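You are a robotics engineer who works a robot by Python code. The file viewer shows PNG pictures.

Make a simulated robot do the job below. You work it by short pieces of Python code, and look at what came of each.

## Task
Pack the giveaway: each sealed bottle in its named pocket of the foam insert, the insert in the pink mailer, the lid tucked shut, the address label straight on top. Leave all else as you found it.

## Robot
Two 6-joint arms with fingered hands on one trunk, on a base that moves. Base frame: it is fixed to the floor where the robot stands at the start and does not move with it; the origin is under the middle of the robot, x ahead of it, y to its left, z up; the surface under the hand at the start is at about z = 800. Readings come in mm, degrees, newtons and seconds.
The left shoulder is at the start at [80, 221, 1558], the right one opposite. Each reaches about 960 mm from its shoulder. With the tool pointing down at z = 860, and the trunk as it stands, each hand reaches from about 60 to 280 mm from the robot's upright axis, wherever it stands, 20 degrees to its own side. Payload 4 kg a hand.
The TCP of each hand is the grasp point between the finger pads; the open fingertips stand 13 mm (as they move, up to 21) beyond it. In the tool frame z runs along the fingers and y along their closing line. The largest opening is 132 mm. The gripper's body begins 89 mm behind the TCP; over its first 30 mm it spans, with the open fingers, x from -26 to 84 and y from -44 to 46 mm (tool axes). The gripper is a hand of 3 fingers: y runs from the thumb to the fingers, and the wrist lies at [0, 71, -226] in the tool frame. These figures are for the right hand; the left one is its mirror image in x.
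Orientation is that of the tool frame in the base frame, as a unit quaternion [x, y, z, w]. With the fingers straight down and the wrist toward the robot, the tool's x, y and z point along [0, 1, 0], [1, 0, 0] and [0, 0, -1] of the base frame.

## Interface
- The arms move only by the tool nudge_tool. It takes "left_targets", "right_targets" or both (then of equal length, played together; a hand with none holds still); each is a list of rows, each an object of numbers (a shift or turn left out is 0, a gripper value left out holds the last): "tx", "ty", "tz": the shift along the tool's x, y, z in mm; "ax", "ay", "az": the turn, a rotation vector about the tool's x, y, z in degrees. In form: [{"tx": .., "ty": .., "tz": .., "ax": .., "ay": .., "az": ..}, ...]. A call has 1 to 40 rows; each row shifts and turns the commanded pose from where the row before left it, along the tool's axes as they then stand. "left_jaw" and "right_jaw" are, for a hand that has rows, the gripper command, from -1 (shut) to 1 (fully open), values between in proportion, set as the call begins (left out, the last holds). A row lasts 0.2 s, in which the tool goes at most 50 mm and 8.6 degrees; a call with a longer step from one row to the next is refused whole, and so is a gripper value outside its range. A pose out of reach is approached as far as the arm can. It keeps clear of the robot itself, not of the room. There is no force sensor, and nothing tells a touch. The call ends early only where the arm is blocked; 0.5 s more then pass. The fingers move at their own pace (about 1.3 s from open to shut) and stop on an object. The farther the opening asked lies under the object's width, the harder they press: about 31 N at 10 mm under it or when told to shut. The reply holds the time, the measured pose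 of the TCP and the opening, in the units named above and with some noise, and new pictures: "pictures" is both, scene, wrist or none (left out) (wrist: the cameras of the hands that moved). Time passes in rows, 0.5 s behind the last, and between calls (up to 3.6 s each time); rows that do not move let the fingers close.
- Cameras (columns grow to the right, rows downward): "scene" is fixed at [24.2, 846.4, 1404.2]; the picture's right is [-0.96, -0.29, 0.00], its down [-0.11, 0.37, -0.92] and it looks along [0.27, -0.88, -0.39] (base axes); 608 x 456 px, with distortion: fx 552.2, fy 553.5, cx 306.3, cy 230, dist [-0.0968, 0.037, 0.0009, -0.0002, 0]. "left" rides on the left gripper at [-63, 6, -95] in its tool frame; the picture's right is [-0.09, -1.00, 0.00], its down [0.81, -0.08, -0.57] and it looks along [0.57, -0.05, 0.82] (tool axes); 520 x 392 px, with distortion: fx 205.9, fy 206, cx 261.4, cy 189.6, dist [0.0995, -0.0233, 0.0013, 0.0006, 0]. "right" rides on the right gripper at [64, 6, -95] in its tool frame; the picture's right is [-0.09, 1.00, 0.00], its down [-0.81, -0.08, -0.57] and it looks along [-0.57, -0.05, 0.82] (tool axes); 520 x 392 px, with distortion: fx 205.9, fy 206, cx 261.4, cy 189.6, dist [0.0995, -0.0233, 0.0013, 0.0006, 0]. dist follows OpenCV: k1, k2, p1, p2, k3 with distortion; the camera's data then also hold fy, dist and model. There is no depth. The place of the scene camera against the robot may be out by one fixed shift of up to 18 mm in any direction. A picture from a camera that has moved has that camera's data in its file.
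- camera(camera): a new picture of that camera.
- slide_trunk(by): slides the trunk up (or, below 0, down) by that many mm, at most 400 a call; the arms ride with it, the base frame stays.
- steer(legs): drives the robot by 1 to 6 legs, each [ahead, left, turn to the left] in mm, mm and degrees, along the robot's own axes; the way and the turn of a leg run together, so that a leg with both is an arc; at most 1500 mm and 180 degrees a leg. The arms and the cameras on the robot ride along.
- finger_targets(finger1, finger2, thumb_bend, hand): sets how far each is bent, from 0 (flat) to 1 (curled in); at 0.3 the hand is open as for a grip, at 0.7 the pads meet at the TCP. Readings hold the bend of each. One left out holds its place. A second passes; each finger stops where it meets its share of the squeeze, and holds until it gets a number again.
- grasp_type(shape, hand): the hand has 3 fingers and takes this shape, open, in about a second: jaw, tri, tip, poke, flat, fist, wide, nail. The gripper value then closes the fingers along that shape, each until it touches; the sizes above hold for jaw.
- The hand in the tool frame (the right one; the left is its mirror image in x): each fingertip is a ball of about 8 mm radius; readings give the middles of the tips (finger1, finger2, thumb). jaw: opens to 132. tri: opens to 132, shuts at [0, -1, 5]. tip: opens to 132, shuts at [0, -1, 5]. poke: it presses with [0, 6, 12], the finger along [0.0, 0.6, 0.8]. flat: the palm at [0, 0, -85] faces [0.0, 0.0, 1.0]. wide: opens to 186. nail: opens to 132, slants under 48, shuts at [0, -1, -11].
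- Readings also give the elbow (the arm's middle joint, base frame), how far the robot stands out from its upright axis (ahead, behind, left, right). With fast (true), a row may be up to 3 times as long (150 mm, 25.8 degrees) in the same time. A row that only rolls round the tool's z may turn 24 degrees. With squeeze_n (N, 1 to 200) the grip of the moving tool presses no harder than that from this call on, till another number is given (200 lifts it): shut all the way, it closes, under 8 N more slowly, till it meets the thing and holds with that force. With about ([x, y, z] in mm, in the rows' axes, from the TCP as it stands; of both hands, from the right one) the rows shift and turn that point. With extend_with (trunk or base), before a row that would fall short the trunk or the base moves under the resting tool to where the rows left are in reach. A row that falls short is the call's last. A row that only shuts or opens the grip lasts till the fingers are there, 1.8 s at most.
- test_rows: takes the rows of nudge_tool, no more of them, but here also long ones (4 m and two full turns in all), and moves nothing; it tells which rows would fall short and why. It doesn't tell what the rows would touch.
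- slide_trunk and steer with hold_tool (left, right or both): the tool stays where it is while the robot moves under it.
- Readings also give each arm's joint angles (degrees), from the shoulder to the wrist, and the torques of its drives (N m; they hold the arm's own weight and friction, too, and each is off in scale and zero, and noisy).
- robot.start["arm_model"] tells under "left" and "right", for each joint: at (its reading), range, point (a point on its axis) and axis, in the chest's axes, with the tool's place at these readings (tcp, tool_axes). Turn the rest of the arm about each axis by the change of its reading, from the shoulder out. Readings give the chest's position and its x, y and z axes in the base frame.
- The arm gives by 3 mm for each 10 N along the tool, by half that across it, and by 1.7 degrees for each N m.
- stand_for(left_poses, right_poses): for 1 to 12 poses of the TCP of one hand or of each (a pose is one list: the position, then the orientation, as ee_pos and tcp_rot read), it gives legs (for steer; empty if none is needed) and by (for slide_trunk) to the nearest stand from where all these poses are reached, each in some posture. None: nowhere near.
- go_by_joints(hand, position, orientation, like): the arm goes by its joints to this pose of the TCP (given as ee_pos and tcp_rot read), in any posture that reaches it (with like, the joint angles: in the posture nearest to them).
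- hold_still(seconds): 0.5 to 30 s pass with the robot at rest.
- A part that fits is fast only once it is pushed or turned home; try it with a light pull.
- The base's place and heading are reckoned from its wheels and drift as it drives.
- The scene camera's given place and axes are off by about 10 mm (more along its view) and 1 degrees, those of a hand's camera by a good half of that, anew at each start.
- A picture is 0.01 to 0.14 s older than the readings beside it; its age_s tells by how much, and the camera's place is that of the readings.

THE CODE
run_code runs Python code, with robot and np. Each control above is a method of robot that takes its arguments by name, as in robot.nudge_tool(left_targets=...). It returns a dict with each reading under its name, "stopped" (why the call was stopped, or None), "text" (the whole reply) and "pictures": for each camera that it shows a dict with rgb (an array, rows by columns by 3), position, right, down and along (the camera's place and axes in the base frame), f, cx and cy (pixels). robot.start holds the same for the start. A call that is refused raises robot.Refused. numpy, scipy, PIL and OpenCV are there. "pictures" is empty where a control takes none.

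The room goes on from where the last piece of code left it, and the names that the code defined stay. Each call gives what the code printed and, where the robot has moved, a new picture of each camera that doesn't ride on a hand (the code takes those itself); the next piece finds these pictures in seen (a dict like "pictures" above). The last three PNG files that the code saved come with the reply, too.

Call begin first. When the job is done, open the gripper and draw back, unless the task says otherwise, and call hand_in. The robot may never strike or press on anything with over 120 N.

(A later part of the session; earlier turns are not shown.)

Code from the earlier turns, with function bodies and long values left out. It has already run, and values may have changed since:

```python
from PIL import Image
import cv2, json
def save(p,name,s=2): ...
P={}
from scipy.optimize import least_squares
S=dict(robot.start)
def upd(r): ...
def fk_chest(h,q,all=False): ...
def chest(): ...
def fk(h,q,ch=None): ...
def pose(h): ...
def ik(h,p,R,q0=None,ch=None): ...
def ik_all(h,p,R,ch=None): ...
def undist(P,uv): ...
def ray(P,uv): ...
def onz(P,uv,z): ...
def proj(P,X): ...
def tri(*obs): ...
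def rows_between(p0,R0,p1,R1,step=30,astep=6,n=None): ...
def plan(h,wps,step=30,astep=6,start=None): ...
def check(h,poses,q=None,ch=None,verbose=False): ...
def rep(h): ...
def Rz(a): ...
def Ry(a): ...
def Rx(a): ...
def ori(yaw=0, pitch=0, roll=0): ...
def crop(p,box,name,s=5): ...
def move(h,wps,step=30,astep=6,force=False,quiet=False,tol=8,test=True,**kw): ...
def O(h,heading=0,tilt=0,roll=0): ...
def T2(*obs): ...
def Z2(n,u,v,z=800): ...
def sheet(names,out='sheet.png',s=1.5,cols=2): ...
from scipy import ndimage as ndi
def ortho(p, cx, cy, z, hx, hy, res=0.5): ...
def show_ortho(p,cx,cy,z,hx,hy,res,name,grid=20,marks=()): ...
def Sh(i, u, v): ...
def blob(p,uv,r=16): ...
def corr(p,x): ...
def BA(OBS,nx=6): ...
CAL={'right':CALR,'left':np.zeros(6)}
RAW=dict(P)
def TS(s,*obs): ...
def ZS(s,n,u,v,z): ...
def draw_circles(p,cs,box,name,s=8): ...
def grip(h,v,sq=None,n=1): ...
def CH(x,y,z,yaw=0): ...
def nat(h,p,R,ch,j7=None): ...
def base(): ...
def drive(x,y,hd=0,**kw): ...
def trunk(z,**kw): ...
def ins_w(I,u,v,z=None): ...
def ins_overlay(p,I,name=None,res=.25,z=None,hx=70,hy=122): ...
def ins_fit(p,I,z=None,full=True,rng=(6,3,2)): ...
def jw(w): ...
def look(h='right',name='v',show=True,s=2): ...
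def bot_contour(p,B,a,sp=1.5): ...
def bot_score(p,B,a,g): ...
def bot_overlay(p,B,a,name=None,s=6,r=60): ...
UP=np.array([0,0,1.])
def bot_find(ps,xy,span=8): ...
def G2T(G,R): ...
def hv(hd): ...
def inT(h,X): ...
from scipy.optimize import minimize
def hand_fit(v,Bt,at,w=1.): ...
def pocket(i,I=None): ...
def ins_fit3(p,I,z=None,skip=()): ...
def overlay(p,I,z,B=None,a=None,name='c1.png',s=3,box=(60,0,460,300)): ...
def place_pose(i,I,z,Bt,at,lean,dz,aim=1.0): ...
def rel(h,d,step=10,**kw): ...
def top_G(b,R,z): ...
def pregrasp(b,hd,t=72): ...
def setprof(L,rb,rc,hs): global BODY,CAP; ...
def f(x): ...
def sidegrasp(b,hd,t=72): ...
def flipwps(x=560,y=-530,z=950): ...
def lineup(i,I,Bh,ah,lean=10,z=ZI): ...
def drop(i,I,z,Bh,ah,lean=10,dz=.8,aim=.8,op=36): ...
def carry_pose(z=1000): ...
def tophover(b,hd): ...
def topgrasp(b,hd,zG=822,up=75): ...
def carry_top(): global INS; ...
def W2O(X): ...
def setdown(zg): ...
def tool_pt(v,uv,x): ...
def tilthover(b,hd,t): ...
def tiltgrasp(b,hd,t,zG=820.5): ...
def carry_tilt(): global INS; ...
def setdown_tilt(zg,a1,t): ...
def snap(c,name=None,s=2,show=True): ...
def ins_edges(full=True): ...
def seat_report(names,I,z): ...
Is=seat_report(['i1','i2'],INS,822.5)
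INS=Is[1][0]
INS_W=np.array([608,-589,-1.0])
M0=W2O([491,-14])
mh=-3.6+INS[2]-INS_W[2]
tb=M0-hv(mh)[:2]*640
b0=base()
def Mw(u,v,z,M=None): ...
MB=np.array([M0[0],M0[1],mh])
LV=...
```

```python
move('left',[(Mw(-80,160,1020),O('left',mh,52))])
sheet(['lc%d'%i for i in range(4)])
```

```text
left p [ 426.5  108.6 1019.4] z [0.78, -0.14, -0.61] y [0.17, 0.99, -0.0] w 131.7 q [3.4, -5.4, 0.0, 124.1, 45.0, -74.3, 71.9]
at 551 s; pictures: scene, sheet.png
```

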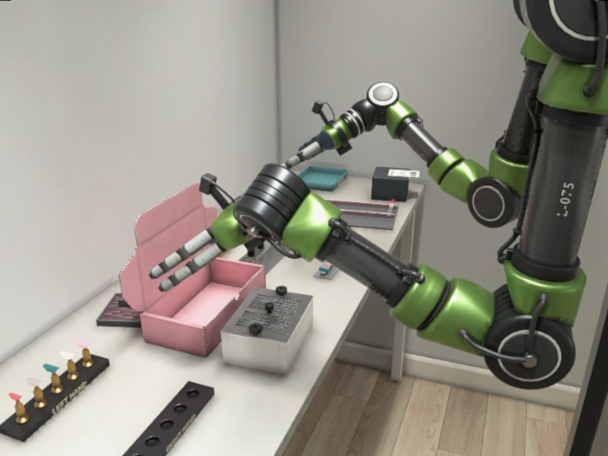

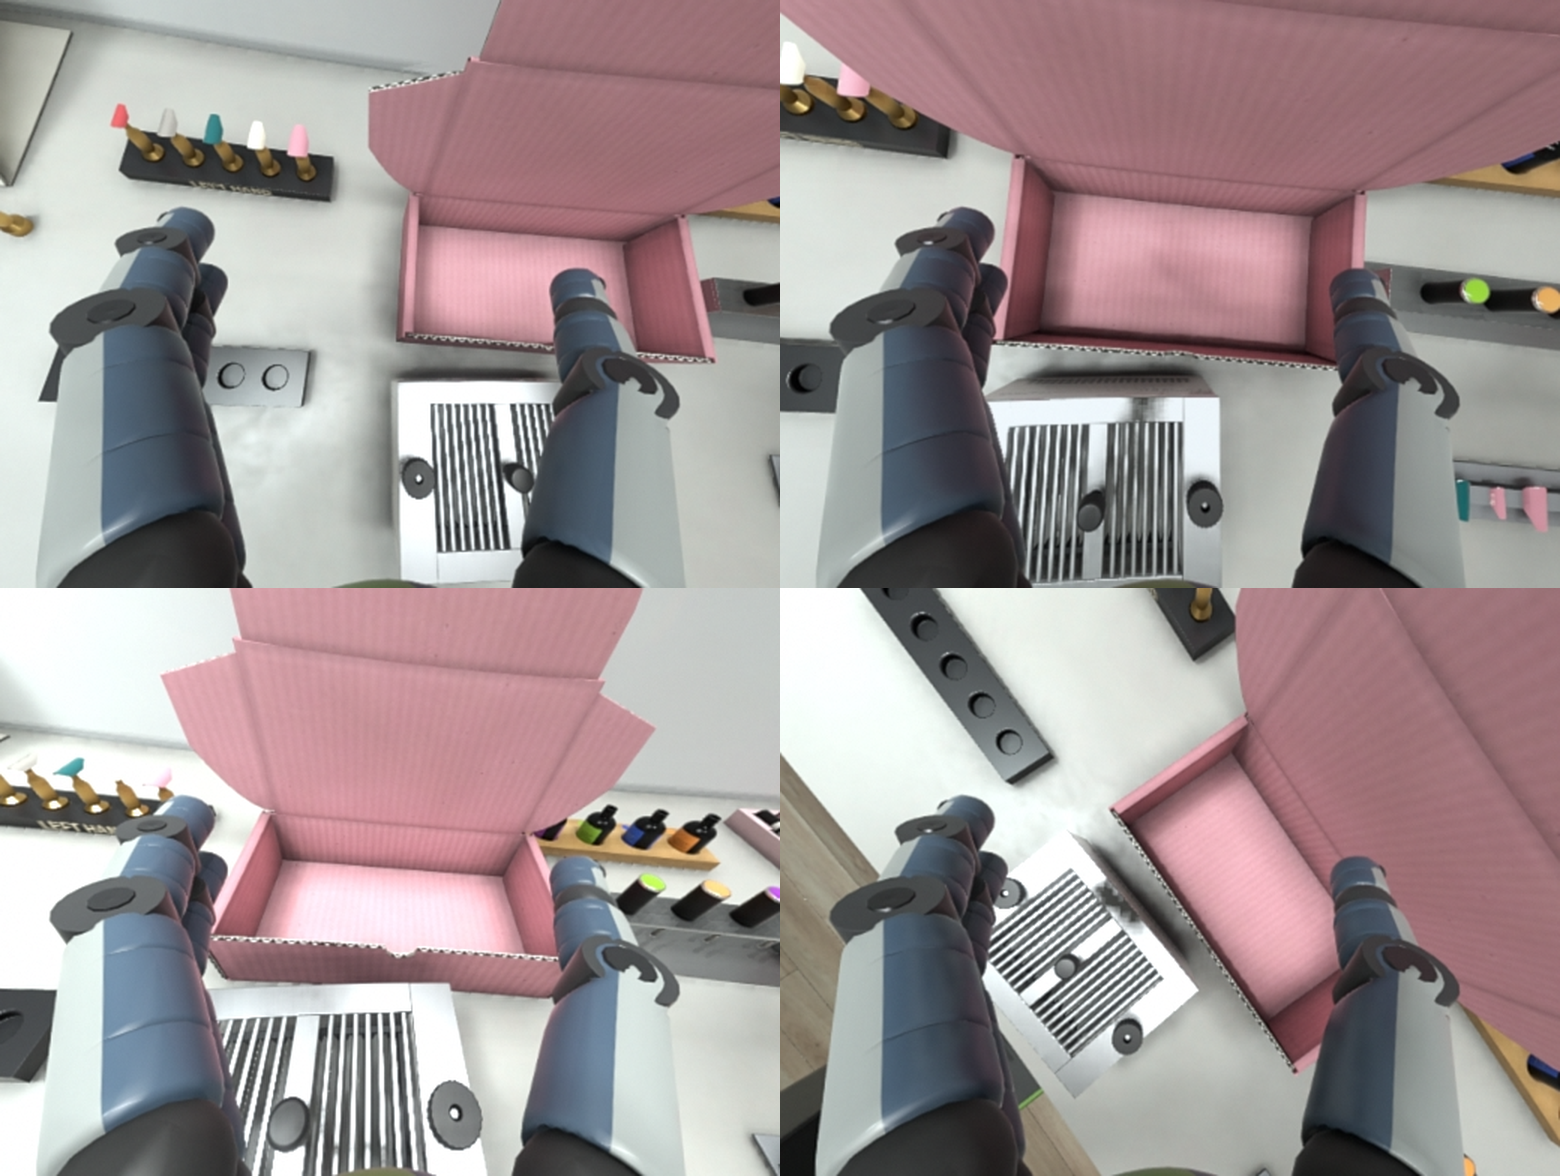

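```python
def L_(i,u,v): return ('lc%d'%i,((u-780*(i%2)+.5)/1.5-.5,(v-588*(i//2)+.5)/1.5-.5))
def M_(n,u,v): return (n,((u+.5)/3-.5,(v+.5)/3-.5))
LM2=dict(
 knobR=[L_(1,1205,507),L_(2,455,1112),L_(3,1127,1038),M_('m1',922,1003),M_('m2',953,1043)],
 knobL=[L_(0,418,479),L_(3,1004,893)],
 knobM=[L_(0,522,479),L_(1,1089,517),L_(2,287,1124),L_(3,1066,967),M_('m1',690,1045),M_('m2',605,1082)],
 dustR=[L_(1,1219,397),L_(2,449,984),L_(3,1198,989),M_('m1',921,779),M_('m2',931,776)],
 floorBL=[L_(0,419,224),L_(1,1054,192),L_(2,283,859),L_(3,1233,751),M_('m1',554,422),M_('m2',602,582)],
 floorBR=[L_(0,624,242),L_(1,1313,216),L_(2,505,877),M_('m1',1079,377),M_('m2',1049,550)],
 rimBL=[L_(0,419,196),L_(1,1025,158),L_(2,275,812),L_(3,1248,722),M_('m1',479,370),M_('m2',564,495)],
 rimBR=[L_(0,677,217),L_(1,1354,193),L_(2,526,834),M_('m1',1155,306),M_('m2',1078,455)],
 rimFL=[L_(0,405,341),L_(3,1111,810),M_('m1',466,729),M_('m2',444,745)],
 rimFR=[L_(0,717,363),L_(3,1296,1073)],
 lidL=[L_(0,469,59),L_(2,234,639),M_('m1',47,9),M_('m2',437,183)],
 lidR=[L_(2,605,681),M_('m2',1172,99)],
 flapL=[L_(0,369,93),L_(2,162,676),M_('m2',329,278)],
 flapR=[L_(2,655,728),M_('m2',1314,177)],
 green=[L_(1,1475,291),L_(2,652,883),M_('m1',1470,467)],
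 notch=[L_(2,402,955),M_('m2',830,737),M_('m1',838,697),L_(1,1183,353)],
)
ks=list(LM2); X0=[tri(*[(P[n],uv) for n,uv in LM2[k]])[0] for k in ks]
def f(x):
    X=x[6:].reshape(-1,3); Q={n:(corr(RAW[n],x[:6]) if n[0]=='l' else P[n]) for n in['lc0','lc1','lc2','lc3','m1','m2']}
    return np.r_[np.concatenate([proj(Q[n],X[i])[0]-uv for i,k in enumerate(ks) for n,uv in LM2[k]]),x[:3]/10,x[3:6]/2]
x0=np.r_[np.zeros(6),np.ravel(X0)]; s=least_squares(f,x0,loss='soft_l1')
print(np.sqrt(np.mean(f(x0)**2)),np.sqrt(np.mean(s.fun**2)),s.x[:6].round(2).tolist())
CAL['left']=s.x[:6]
for n in['lc0','lc1','lc2','lc3']: P[n]=corr(RAW[n],CAL['left'])
X=dict(zip(ks,s.x[6:].reshape(-1,3)))
d=X['rimBL']-X['rimBR']+X['floorBL']-X['floorBR']+X['rimFL']-X['rimFR']; mh=np.degrees(np.arctan2(d[1],d[0]))-90
c=(X['rimBL']+X['rimBR'])/2-hv(mh)*62; MB=np.array([c[0],c[1],mh]); print(MB)
def Ml(X,M=None):
    M=MB if M is None else M; return Rz(-M[2])@(np.array(X,float)-[M[0],M[1],0])
for k in ks: print(k,Ml(X[k]))
```

```text
1.761681367044203 0.9807865010298906 [0.42, 1.28, -4.69, 0.4, 0.21, -0.11]
[474.5 -66.   -9.4]
knobR [-149.3  -20.8  880.3]
knobL [-160.3  115.6  877.1]
knobM [-154.3   46.6  884.5]
dustR [-90.1 -28.3 868.9]
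floorBL [ 61.3 115.3 809. ]
floorBR [  63.1 -119.9  804.3]
rimBL [ 62.7 118.  864.3]
rimBR [  61.3 -118.   865.1]
rimFL [-66.2 125.3 862.1]
rimFR [ -66.5 -125.6  863.2]
lidL [ 64.2 114.4 988.6]
lidR [  48.  -108.3  993.3]
flapL [ 66.3 166.4 963. ]
flapR [  55.9 -161.9  966.8]
green [  -4.8 -188.7  879.2]
notch [-65.1  -2.9 851.9]
at 551 s; pictures: none, as the robot has not moved
```

```python
mh=MB[2]
def scn(name='sc',box=(100,160,330,380),s=4,show=True):
    p=snap('scene'); P[name]=p
    if show: crop(p,box,name+'.png',s)
    return p
move('left',[(Mw(-110,300,1000),O('left',mh-25,70))])
move('right',[(Mw(-60,-150,1000),O('right',mh,62)),(Mw(20,-20,975),O('right',mh,70))],right_jaw=jw(4))
s0=scn('s0',show=False)
move('right',[(Mw(45,-20,975),None),(Mw(70,-20,975),None,5)],step=10); s1=scn('s1',show=False); look('left','v1')
move('right',[(Mw(30,-20,975),None)],step=8); robot.hold_still(seconds=1); s2=scn('s2',show=False)
def strip(names,box=(100,160,330,380),s=2.3,out='c1.png'):
    x0,y0,x1,y1=box
    Image.fromarray(np.hstack([cv2.resize(P[n]['rgb'][y0:y1,x0:x1],None,fx=s,fy=s,interpolation=cv2.INTER_CUBIC) for n in names])).save(out)
strip(['s0','s1','s2'])
```

```text
left p [ 413.8  248.3 1002.7] z [0.77, -0.53, -0.34] y [0.56, 0.83, -0.0] w 131.7 q [38.2, 0.3, 0.0, 104.3, 78.5, -107.7, 24.1]
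right p [491.6 -88.1 973.6] z [0.92, -0.16, -0.35] y [-0.17, -0.99, 0.0] w 42.6 q [-19.4, 3.8, 0.0, 95.8, 41.3, -33.3, 60.7]
right p [540.8 -97.6 976.5] z [0.92, -0.16, -0.35] y [-0.17, -0.99, 0.0] w 4.9 q [-17.2, 11.2, 0.0, 87.1, 45.6, -33.9, 56.0]
right p [501.6 -90.4 974.9] z [0.92, -0.16, -0.35] y [-0.17, -0.99, 0.0] w 4.9 q [-18.8, 5.3, 0.0, 94.2, 42.4, -33.7, 59.6]
at 563 s; pictures: scene, v1.png, c1.png
```

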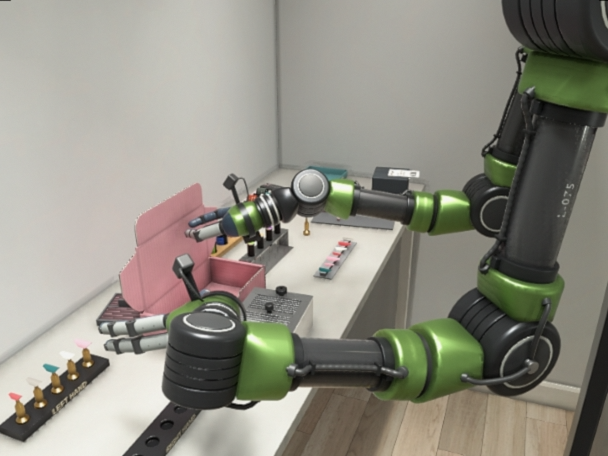

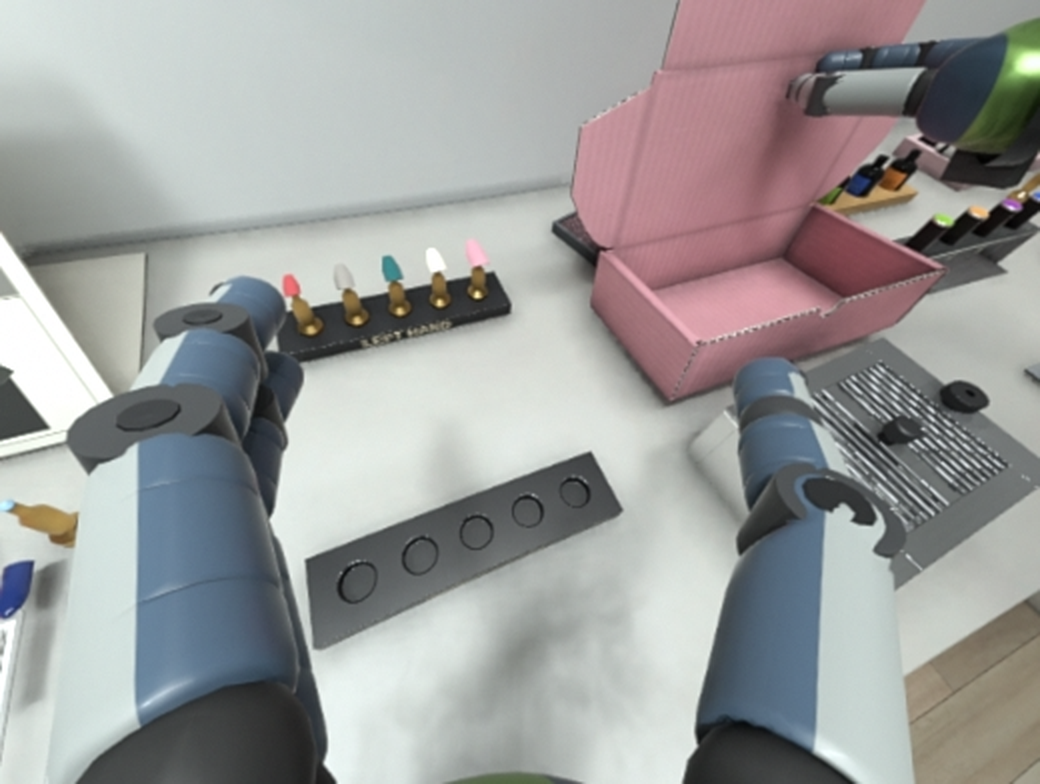

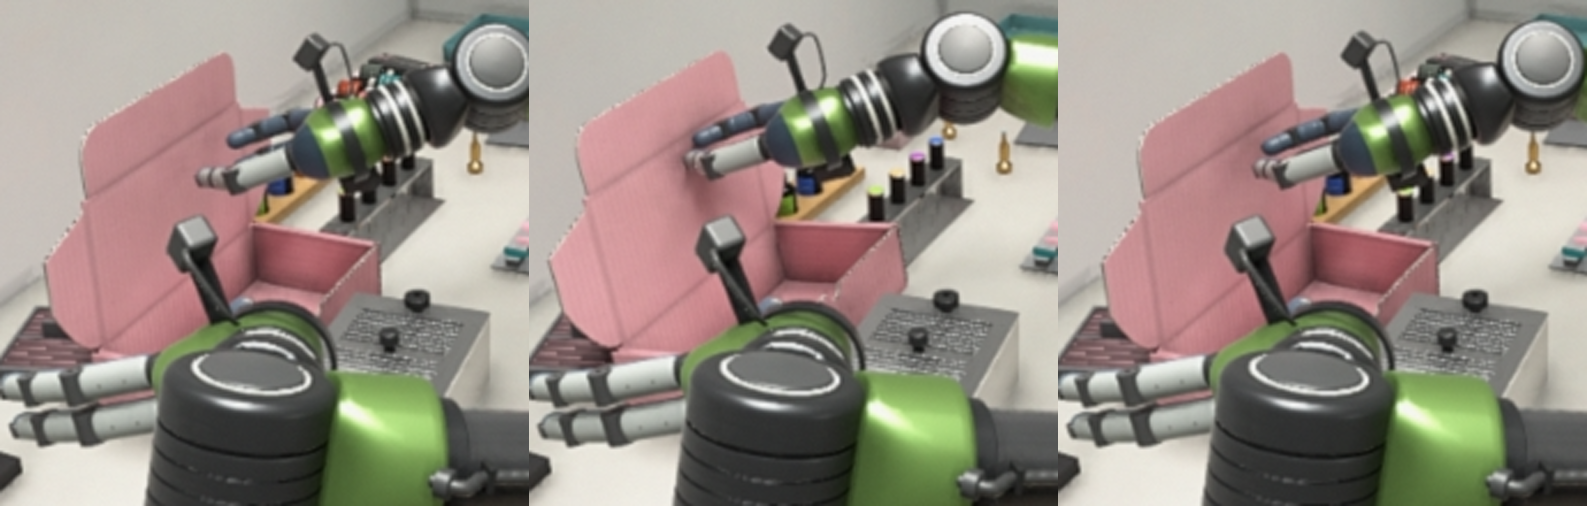

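```python
def tipsT(h): return np.array(S[h+'_fingertips'],float)
def tips(h): p,R=pose(h); return p+tipsT(h)@R.T
def tip_at(X,R,t): return np.array(X,float)-R@np.array(t,float)
grip('left',jw(4)); print(tipsT('left'))
RL=O('left',mh,38); tl=np.array([12,10,5.])
move('left',[(tip_at(Mw(-45,130,940),RL,tl),RL),(tip_at(Mw(-45,122,885),RL,tl),RL,15)]); v=look('left','v1')
def draw(p,segs,name,s=2,col=(0,255,0),pts=()):
    im=cv2.resize(p['rgb'],None,fx=s,fy=s,interpolation=cv2.INTER_CUBIC)
    for A,B in segs:
        A=np.array(A,float);B=np.array(B,float); X=A+(B-A)*np.linspace(0,1,max(3,int(np.linalg.norm(B-A)/4)))[:,None]
        X=X[(X-p['position'])@p['along']>15]
        if len(X)==0: continue
        for u,w in (proj(p,X)+.5)*s:
            if abs(u)<5000 and abs(w)<5000: cv2.circle(im,(int(u),int(w)),1,col,-1)
    for X in pts:
        u,w=(proj(p,X)[0]+.5)*s; cv2.drawMarker(im,(int(u),int(w)),(255,255,0),cv2.MARKER_CROSS,11,1)
    if name: Image.fromarray(im).save(name)
    return im
ZR=864.; ZF=803.5
def box_segs(M=None,floor=True):
    c=[(62,118),(62,-118),(-63,-118),(-63,118)]; o=[(62,126),(-66,126),(-66,-126),(62,-126)]
    s=[(Mw(*c[i],ZR,M),Mw(*c[(i+1)%4],ZR,M)) for i in range(4)]+[(Mw(*o[i],ZR,M),Mw(*o[i+1],ZR,M)) for i in range(3)]
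    if floor: s+=[(Mw(*c[i],ZF,M),Mw(*c[(i+1)%4],ZF,M)) for i in range(4)]
    return s
draw(v,box_segs(),'v1.png');
```

```text
[[-12.1   9.8   5.9]
 [ 12.   10.3   6.2]
 [ -0.7 -11.4   4.3]]
left p [453.9  49.3 892.8] z [0.61, -0.1, -0.79] y [0.16, 0.99, -0.0] w 2.9 q [-5.1, 2.8, 0.0, 100.3, 40.2, -67.9, 77.4]
at 572 s; pictures: scene, v1.png
```

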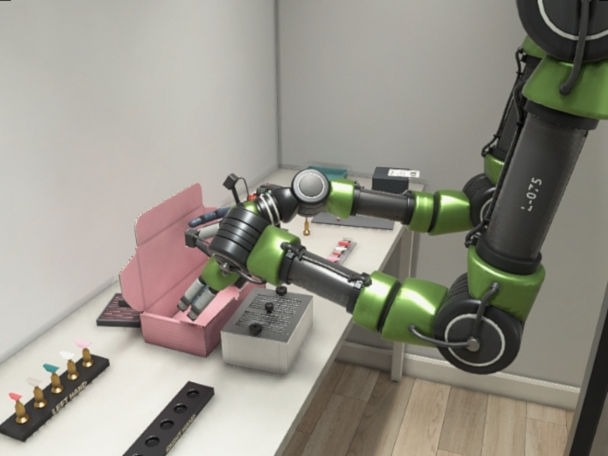

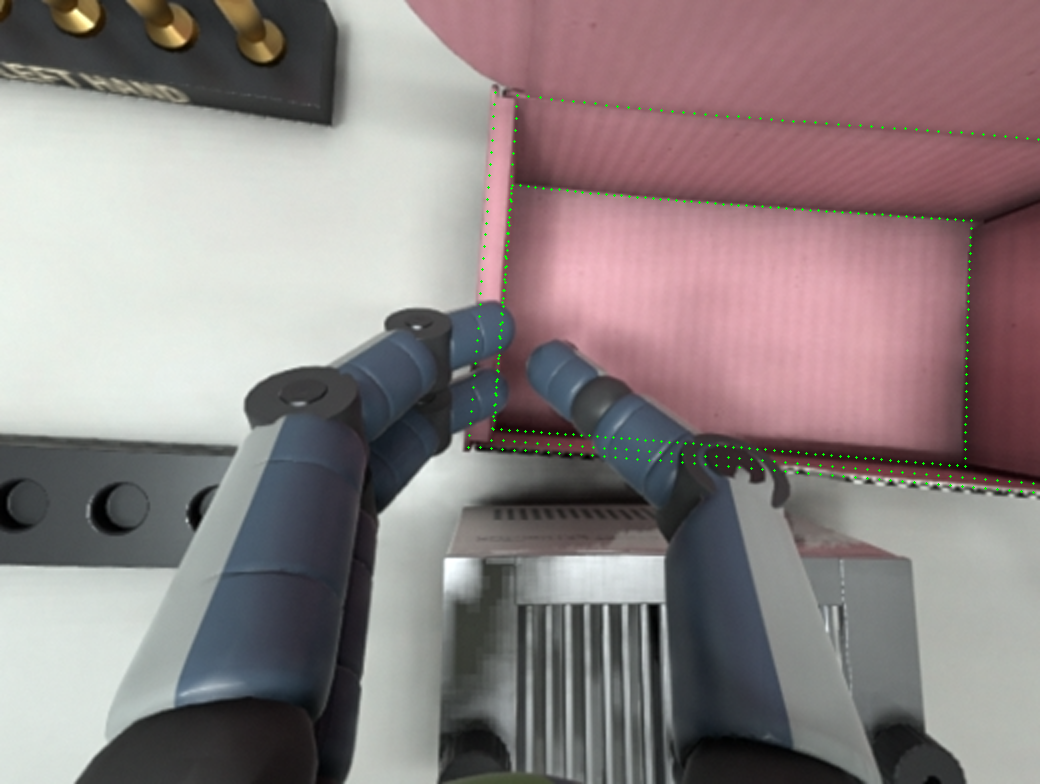

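```python
move('left',[(tip_at(Mw(-45,122.5,ZR+8-1.0),RL,tl),RL)],step=4)
scn('s0',show=False); look('right','v2',show=False); a0=look('left','va',show=False)
move('right',[(Mw(48,-20,975),None),(Mw(62,-20,975),None,4)],step=10); s1=scn('s1',show=False); a1=look('left','vb',show=False); print(S['right_joint torques'])
move('right',[(Mw(30,-20,975),None)],step=8); robot.hold_still(seconds=1); s2=scn('s2',show=False); a2=look('left','vc',show=False);  print(S['right_joint torques'])
strip(['s0','s1','s2']); sheet(['va','vb','vc'],cols=3,s=1)
```

```text
left p [454.7  51.  886.1] z [0.61, -0.1, -0.79] y [0.17, 0.99, 0.0] w 3.0 q [-4.8, 2.7, 0.0, 98.9, 40.8, -66.8, 75.9]
right p [532.4 -97.2 975.5] z [0.92, -0.16, -0.35] y [-0.17, -0.99, 0.0] w 5.0 q [-17.6, 9.8, 0.0, 88.6, 44.9, -33.7, 56.7]
[-1.94, 13.63, 1.81, 8.65, 0.6, 0.64, -0.26]
right p [500.8 -89.6 975. ] z [0.92, -0.16, -0.35] y [-0.17, -0.99, 0.0] w 5.5 q [-19.0, 5.2, 0.0, 94.4, 42.0, -33.7, 60.0]
[-2.4, 10.34, 1.15, 9.16, 0.61, 0.66, -0.26]
at 579 s; pictures: scene, c1.png, sheet.png
```

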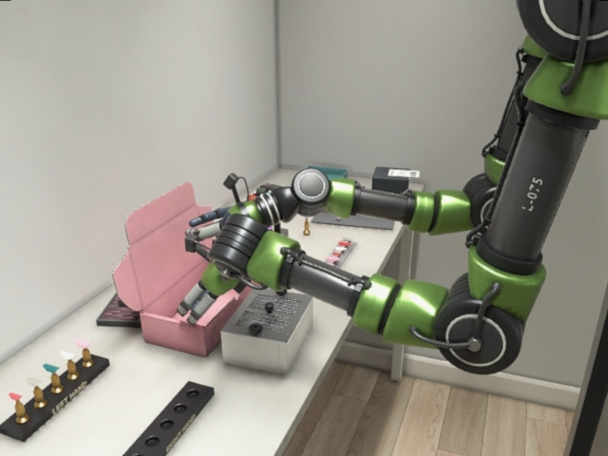

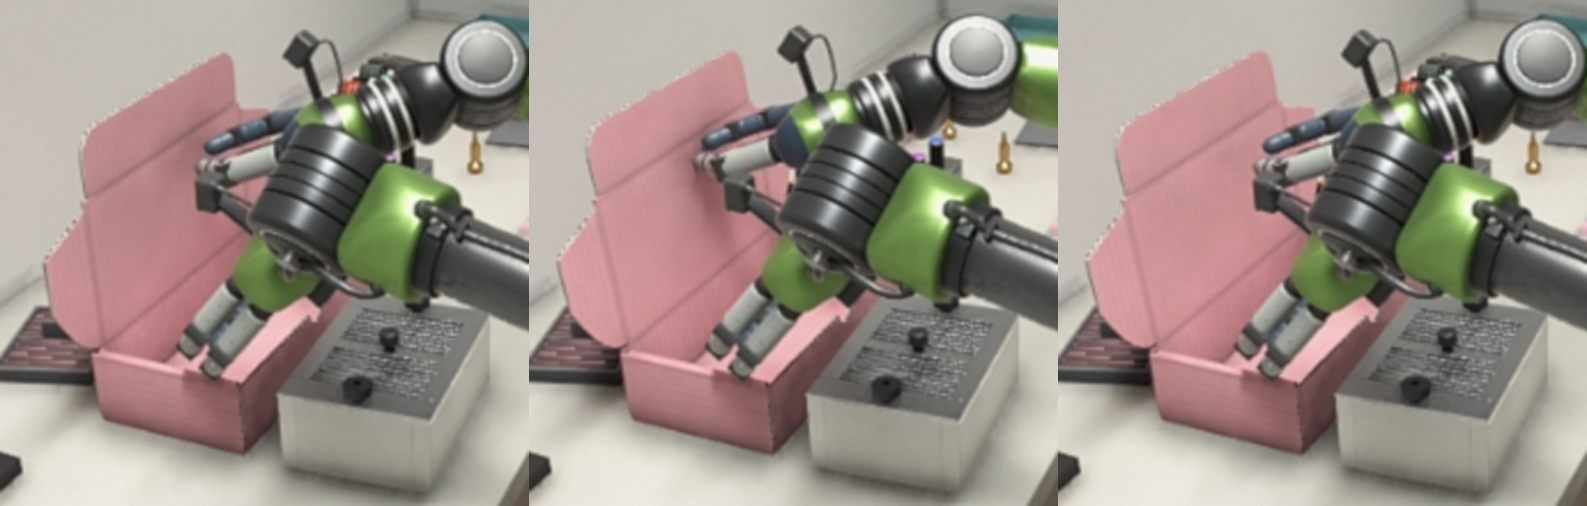

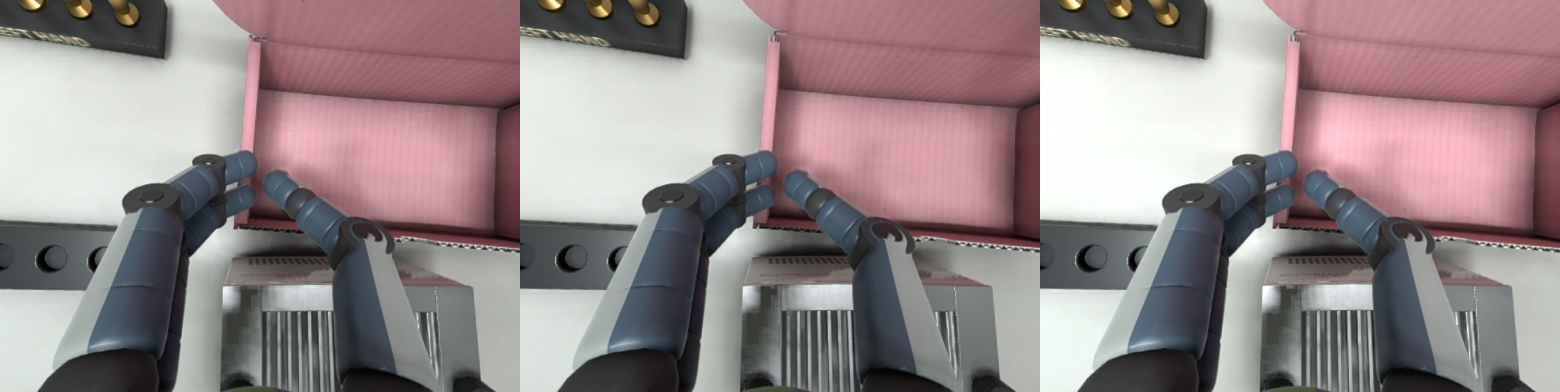

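```python
rel('left',[0,0,-1.5])
def lidpt(a,r,v,off=0,M=None):
    # a: lid angle from upright, + = back; r along the lid; off: toward the lid's outer (back) side
    s,c=np.sin(np.radians(a)),np.cos(np.radians(a)); return Mw(63.5+r*s+off*c,v,ZR+r*c-off*s,M)
RR=O('right',mh,62); tr=np.array([0,0,5.5])
move('right',[(tip_at(lidpt(2,100,-20,-10),RR,tr),RR)]+[(tip_at(lidpt(a,100,-20,-11),O('right',mh,max(45,64-a*.5)),tr),O('right',mh,max(45,64-a*.5)),6) for a in range(8,40,6)])
scn('s1',show=False)
move('right',[(Mw(20,-40,985),O('right',mh,55))],step=15)
rel('left',[0,0,40],10); scn('s2',show=False); strip(['s1','s2'],(60,160,330,380),2.8)
```

```text
left p [454.7  50.8 886. ] z [0.61, -0.1, -0.79] y [0.17, 0.99, 0.0] w 3.3 q [-4.9, 2.8, 0.0, 98.8, 40.7, -66.8, 76.0]
right p [ 581.8 -103.5  956.9] z [0.7, -0.11, -0.7] y [-0.16, -0.99, -0.0] w 5.5 q [-14.2, 26.2, 0.0, 75.0, 36.7, -55.3, 78.6]
right p [ 488.5 -108.4  982.3] z [0.81, -0.13, -0.57] y [-0.16, -0.99, 0.0] w 5.0 q [-15.4, 8.2, 0.0, 100.5, 34.4, -53.6, 77.7]
left p [456.6  51.8 922.3] z [0.6, -0.1, -0.79] y [0.17, 0.99, 0.0] w 2.8 q [-4.8, 3.6, 0.0, 104.1, 39.3, -71.6, 80.3]
at 587 s; pictures: scene, c1.png
```

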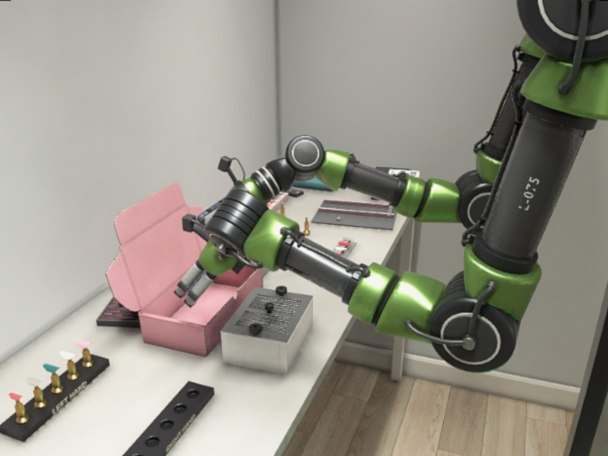

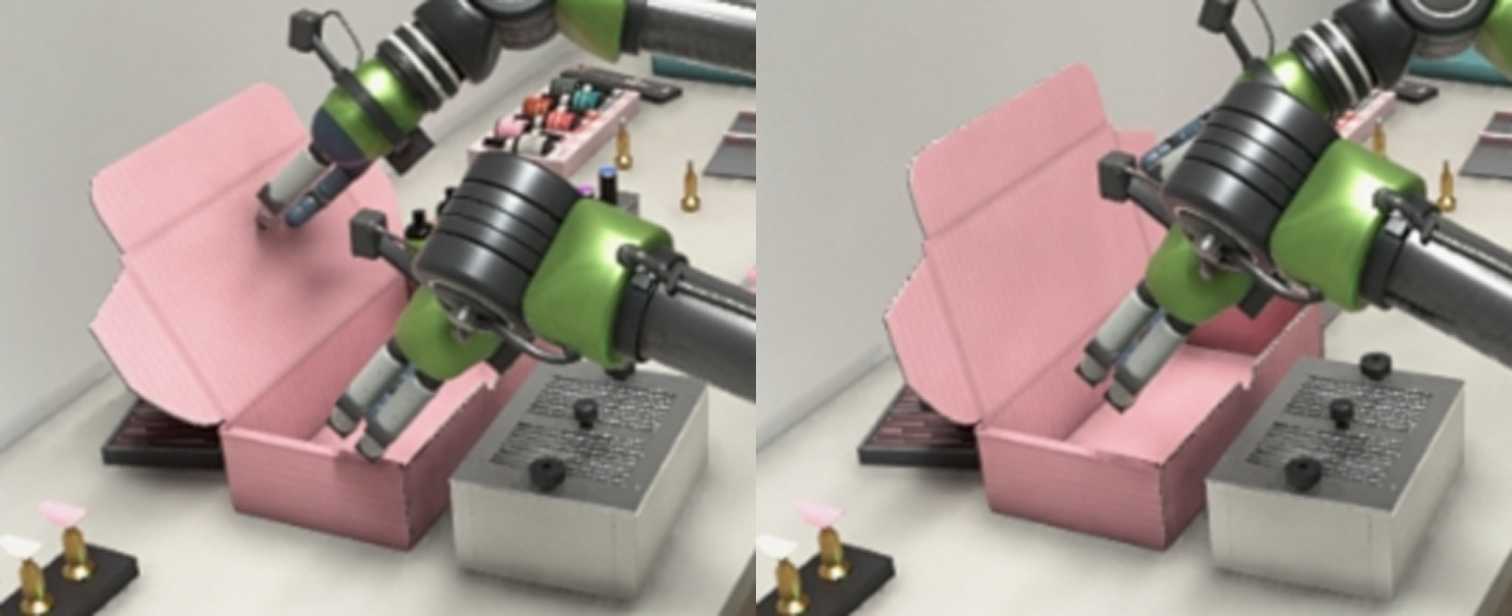

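```python
move('left',[(Mw(-50,170,960),O('left',mh,50)),(Mw(-20,290,1010),O('left',mh-25,68))],left_jaw=1)
v=look('left','v1',show=False)
def lid_segs(a,fl=0,fr=0,ft=0,M=None):
    # fl, fr, ft: inward fold of left, right and tuck flap
    L=lambda r,v,off=0: lidpt(a,r,v,off,M)
    s=[(L(0,116),L(125,116)),(L(0,-116),L(125,-116)),(L(125,116),L(125,-116))]
    for sg,f in((1,fl),(-1,fr)):
        F=lambda r,w: L(r,sg*(116+w*np.cos(np.radians(f))),-w*np.sin(np.radians(f)))
        o=[(115,0),(99,52),(55,52),(34,46),(17,33),(7,17),(4,0)]
        s+=[(F(*o[i]),F(*o[i+1])) for i in range(len(o)-1)]
    F=lambda v,w: L(125+w*np.cos(np.radians(ft)),v,-w*np.sin(np.radians(ft)))
    o=[(113,0),(111,40),(106,51),(95,56),(-95,56),(-106,51),(-111,40),(-113,0)]
    s+=[(F(*o[i]),F(*o[i+1])) for i in range(len(o)-1)]
    return s
a=draw(P['lc2'],box_segs()+lid_segs(0),None); b=draw(v,box_segs()+lid_segs(15),None)
Image.fromarray(a).save('v2.png');Image.fromarray(b).save('v1.png')
```

```text
left p [ 502.2  224.  1008.5] z [0.77, -0.52, -0.37] y [0.56, 0.83, 0.01] w 131.5 q [29.8, 11.2, 0.0, 93.6, 75.4, -100.3, 26.4]
at 590 s; pictures: scene, v2.png, v1.png
```

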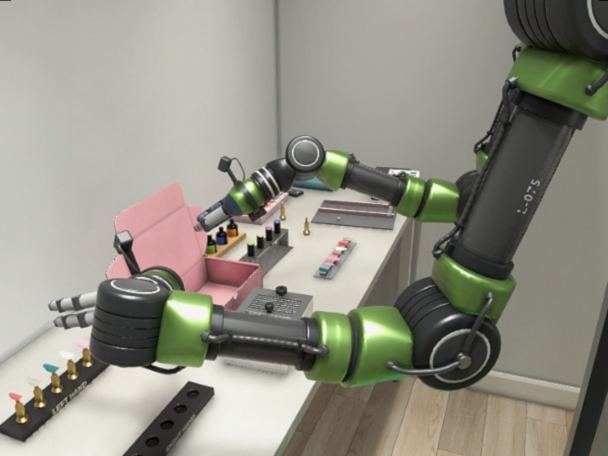

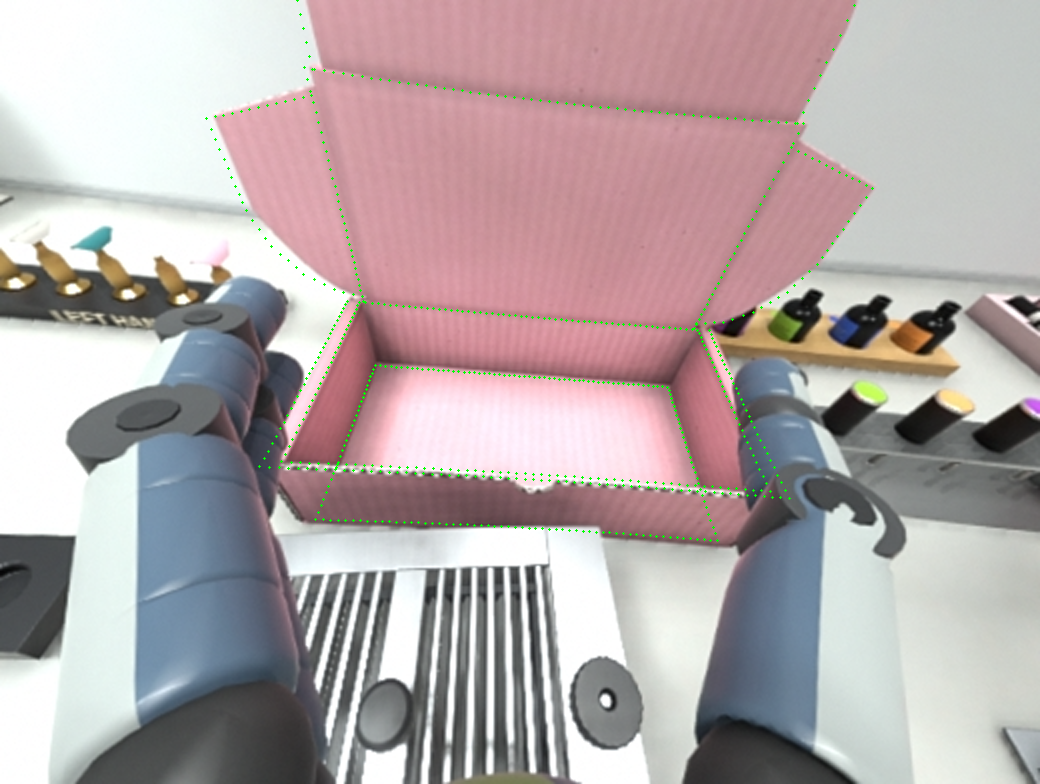

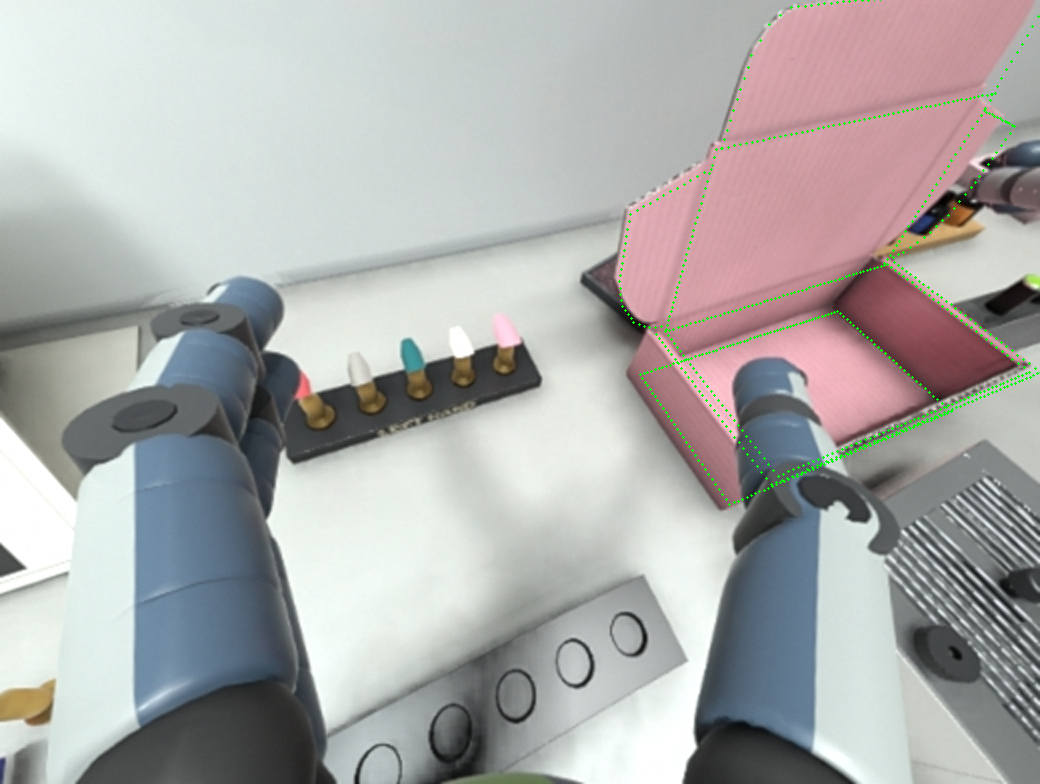

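```python
def seg_score(p,segs,g,step=3):
    Q=[];N=[]
    for A,B in segs:
        n=max(2,int(np.linalg.norm(B-A)/step)); X=A+(B-A)*np.linspace(.03,.97,n)[:,None]
        X=X[(X-p['position'])@p['along']>20]
        if len(X)==0: continue
        q=proj(p,X); d=proj(p,X+(B-A)*.002)-q; d/=np.linalg.norm(d,axis=1)[:,None]+1e-9; Q.append(q); N.append(np.c_[d[:,1],-d[:,0]])
    q=np.concatenate(Q);n=np.concatenate(N); ok=(q[:,0]>2)&(q[:,0]<g.shape[1]-3)&(q[:,1]>2)&(q[:,1]<g.shape[0]-3)
    smp=lambda x:np.stack([ndi.map_coordinates(g[...,c],[x[:,1],x[:,0]],order=1,mode='nearest') for c in range(3)],1)
    return (np.sqrt(np.linalg.norm(smp(q+.8*n)-smp(q-.8*n),axis=1))*ok).sum()/max(ok.sum(),.5*len(ok))
def box_fit(ps,M,floor=True,sp=3):
    gs=[cv2.GaussianBlur(p['rgb'].astype(np.float32),(0,0),.9) for p in ps]
    def f(x):
        s=box_segs(x,floor); s=s[1:2]+s[3:]
        return -sum(seg_score(p,s,g) for p,g in zip(ps,gs))
    best=None
    for k in range(10):
        x0=np.array(M,float)+(0 if k==0 else np.random.randn(3)*[sp,sp,sp/3])
        s=minimize(f,x0,method='Nelder-Mead',options=dict(initial_simplex=np.vstack([x0,x0+np.diag([1.5,1.5,.6])]),xatol=.05,fatol=.002,maxfev=150))
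        if best is None or s.fun<best.fun: best=s
    print('box',best.x.round(2).tolist(),round(-best.fun,2)); return best.x
move('left',[(Mw(-50,170,960),O('left',mh,50)),(tip_at(Mw(-45,122,900),RL,tl),RL,15)],left_jaw=jw(4)); grip('left',jw(4)); v=look('left','v1',show=False)
MB=box_fit([v],MB); mh=MB[2]; draw(v,box_segs(),'v1.png')
move('left',[(tip_at(Mw(-45,122.5,ZR+8-1.0),RL,tl),RL)],step=6)
move('right',[(tip_at(lidpt(14,95,-20,-11),RR,tr),RR)]+[(tip_at(lidpt(a,95,-20,-12),O('right',mh,max(40,64-a*.5)),tr),O('right',mh,max(40,64-a*.5)),7) for a in range(20,64,7)])
scn('s1',show=False); robot.hold_still(seconds=2)
move('right',[(tip_at(lidpt(a,95,-20,-12),O('right',mh,max(40,64-a*.5)),tr),O('right',mh,max(40,64-a*.5)),12) for a in (45,30,15,-10)])
robot.hold_still(seconds=1); scn('s2',show=False); strip(['s1','s2'],(60,160,330,380),2.8)
```

```text
left p [456.2  51.3 910.4] z [0.61, -0.09, -0.79] y [0.16, 0.99, 0.0] w 47.4 q [-5.1, 3.2, 0.0, 102.8, 39.1, -69.9, 79.8]
box [478.93, -65.93, -8.56] 5.01
left p [456.9  52.1 885.2] z [0.61, -0.1, -0.79] y [0.17, 0.99, 0.0] w 5.1 q [-4.8, 3.1, 0.0, 98.4, 40.7, -66.9, 76.0]
right p [ 614.4 -105.8  924. ] z [0.64, -0.09, -0.76] y [-0.15, -0.99, -0.01] w 3.0 q [-13.2, 34.9, 0.0, 57.9, 40.7, -53.7, 74.3]
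right p [503.4 -91.3 959.2] z [0.92, -0.14, -0.36] y [-0.15, -0.99, 0.0] w 2.9 q [-18.2, 6.0, 0.0, 91.2, 46.1, -33.9, 55.9]
at 606 s; pictures: scene, v1.png, c1.png
```

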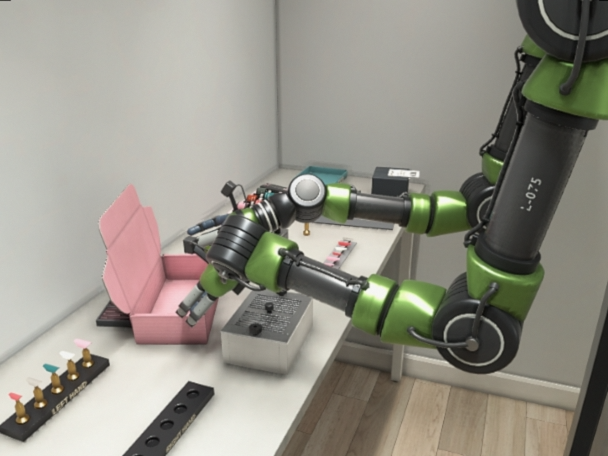

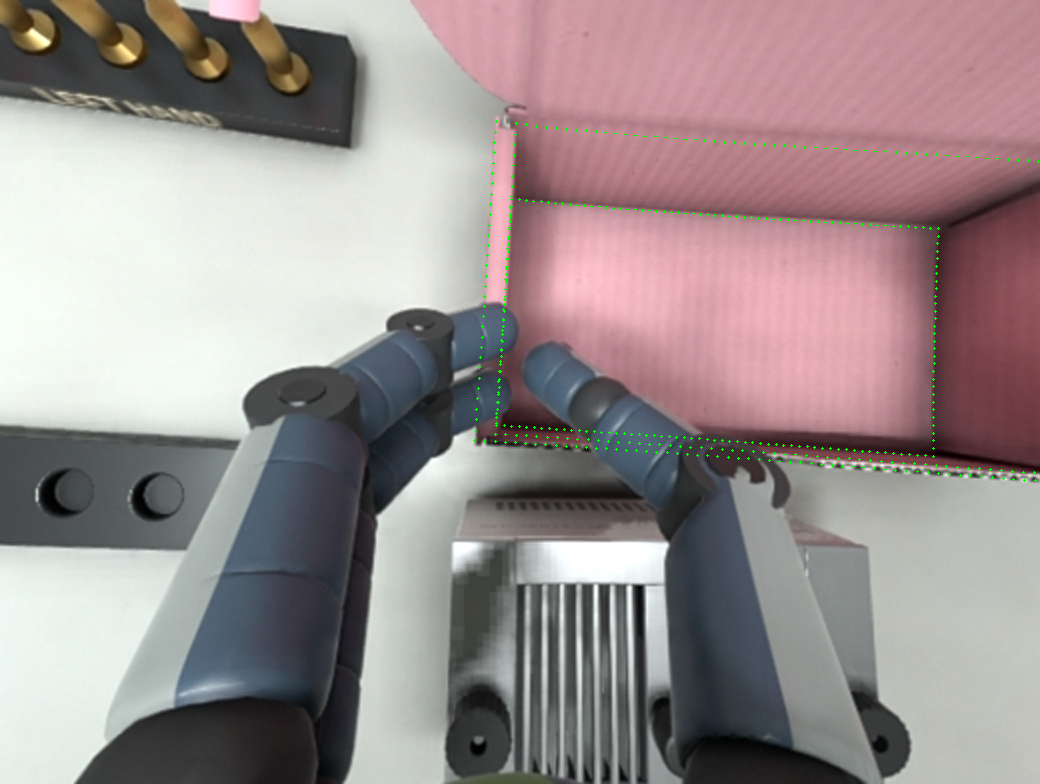

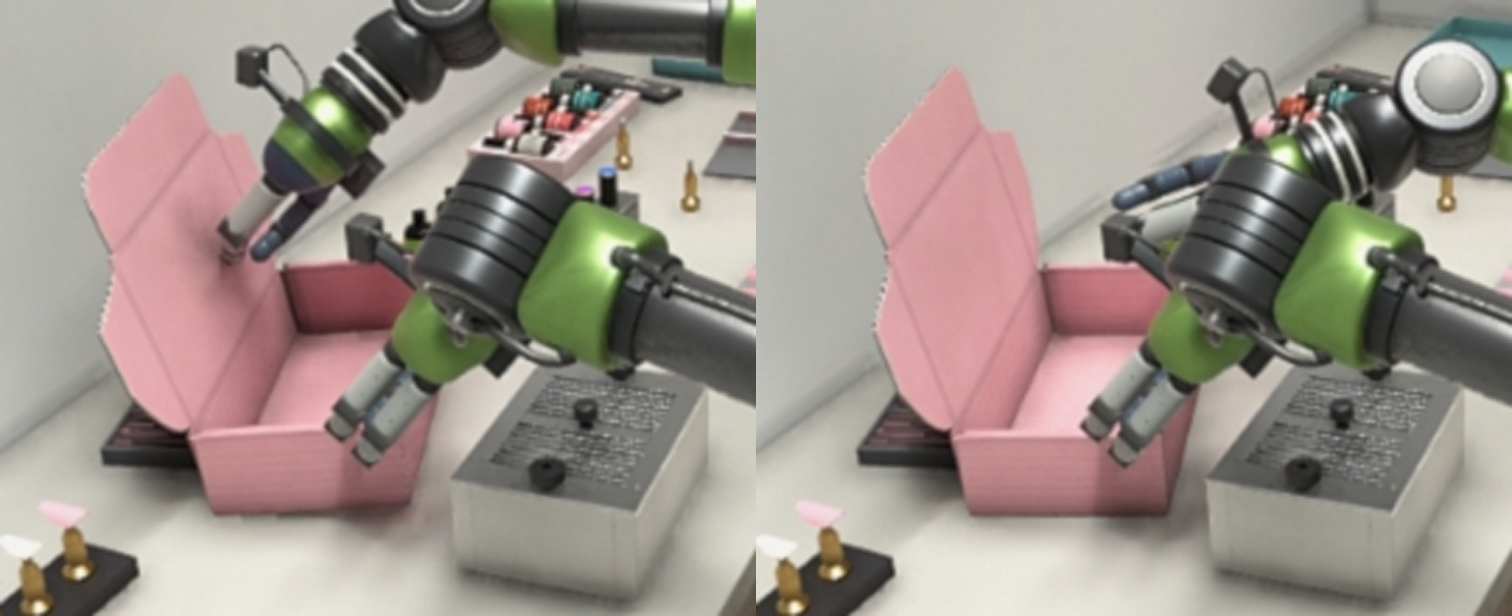

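```python
rel('left',[-10,10,60],12)
move('right',[(Mw(-40,-160,1010),O('right',mh,55)),(Mw(-40,-300,1040),O('right',mh,55))],right_jaw=1)
move('left',[(Mw(-10,80,1010),O('left',mh,45))],left_jaw=1); v=look('left','v1',s=3)
scn('s2',show=False); P['sinit']=RAW['scene']; strip(['sinit','s2'],(60,160,330,380),2.8)
```

```text
left p [447.8  62.2 942.6] z [0.6, -0.1, -0.79] y [0.17, 0.99, 0.0] w 3.9 q [-3.5, 2.8, 0.0, 108.8, 39.2, -75.5, 81.9]
right p [ 395.7 -356.6 1037.8] z [0.81, -0.12, -0.57] y [-0.14, -0.99, 0.0] w 131.2 q [22.5, 5.4, 0.0, 113.7, 57.5, -86.3, 58.9]
left p [ 480.4   18.3 1008.5] z [0.7, -0.11, -0.71] y [0.15, 0.99, -0.0] w 131.8 q [-8.9, 8.4, 0.0, 110.1, 35.0, -72.1, 86.3]
at 613 s; pictures: scene, v1.png, c1.png
```

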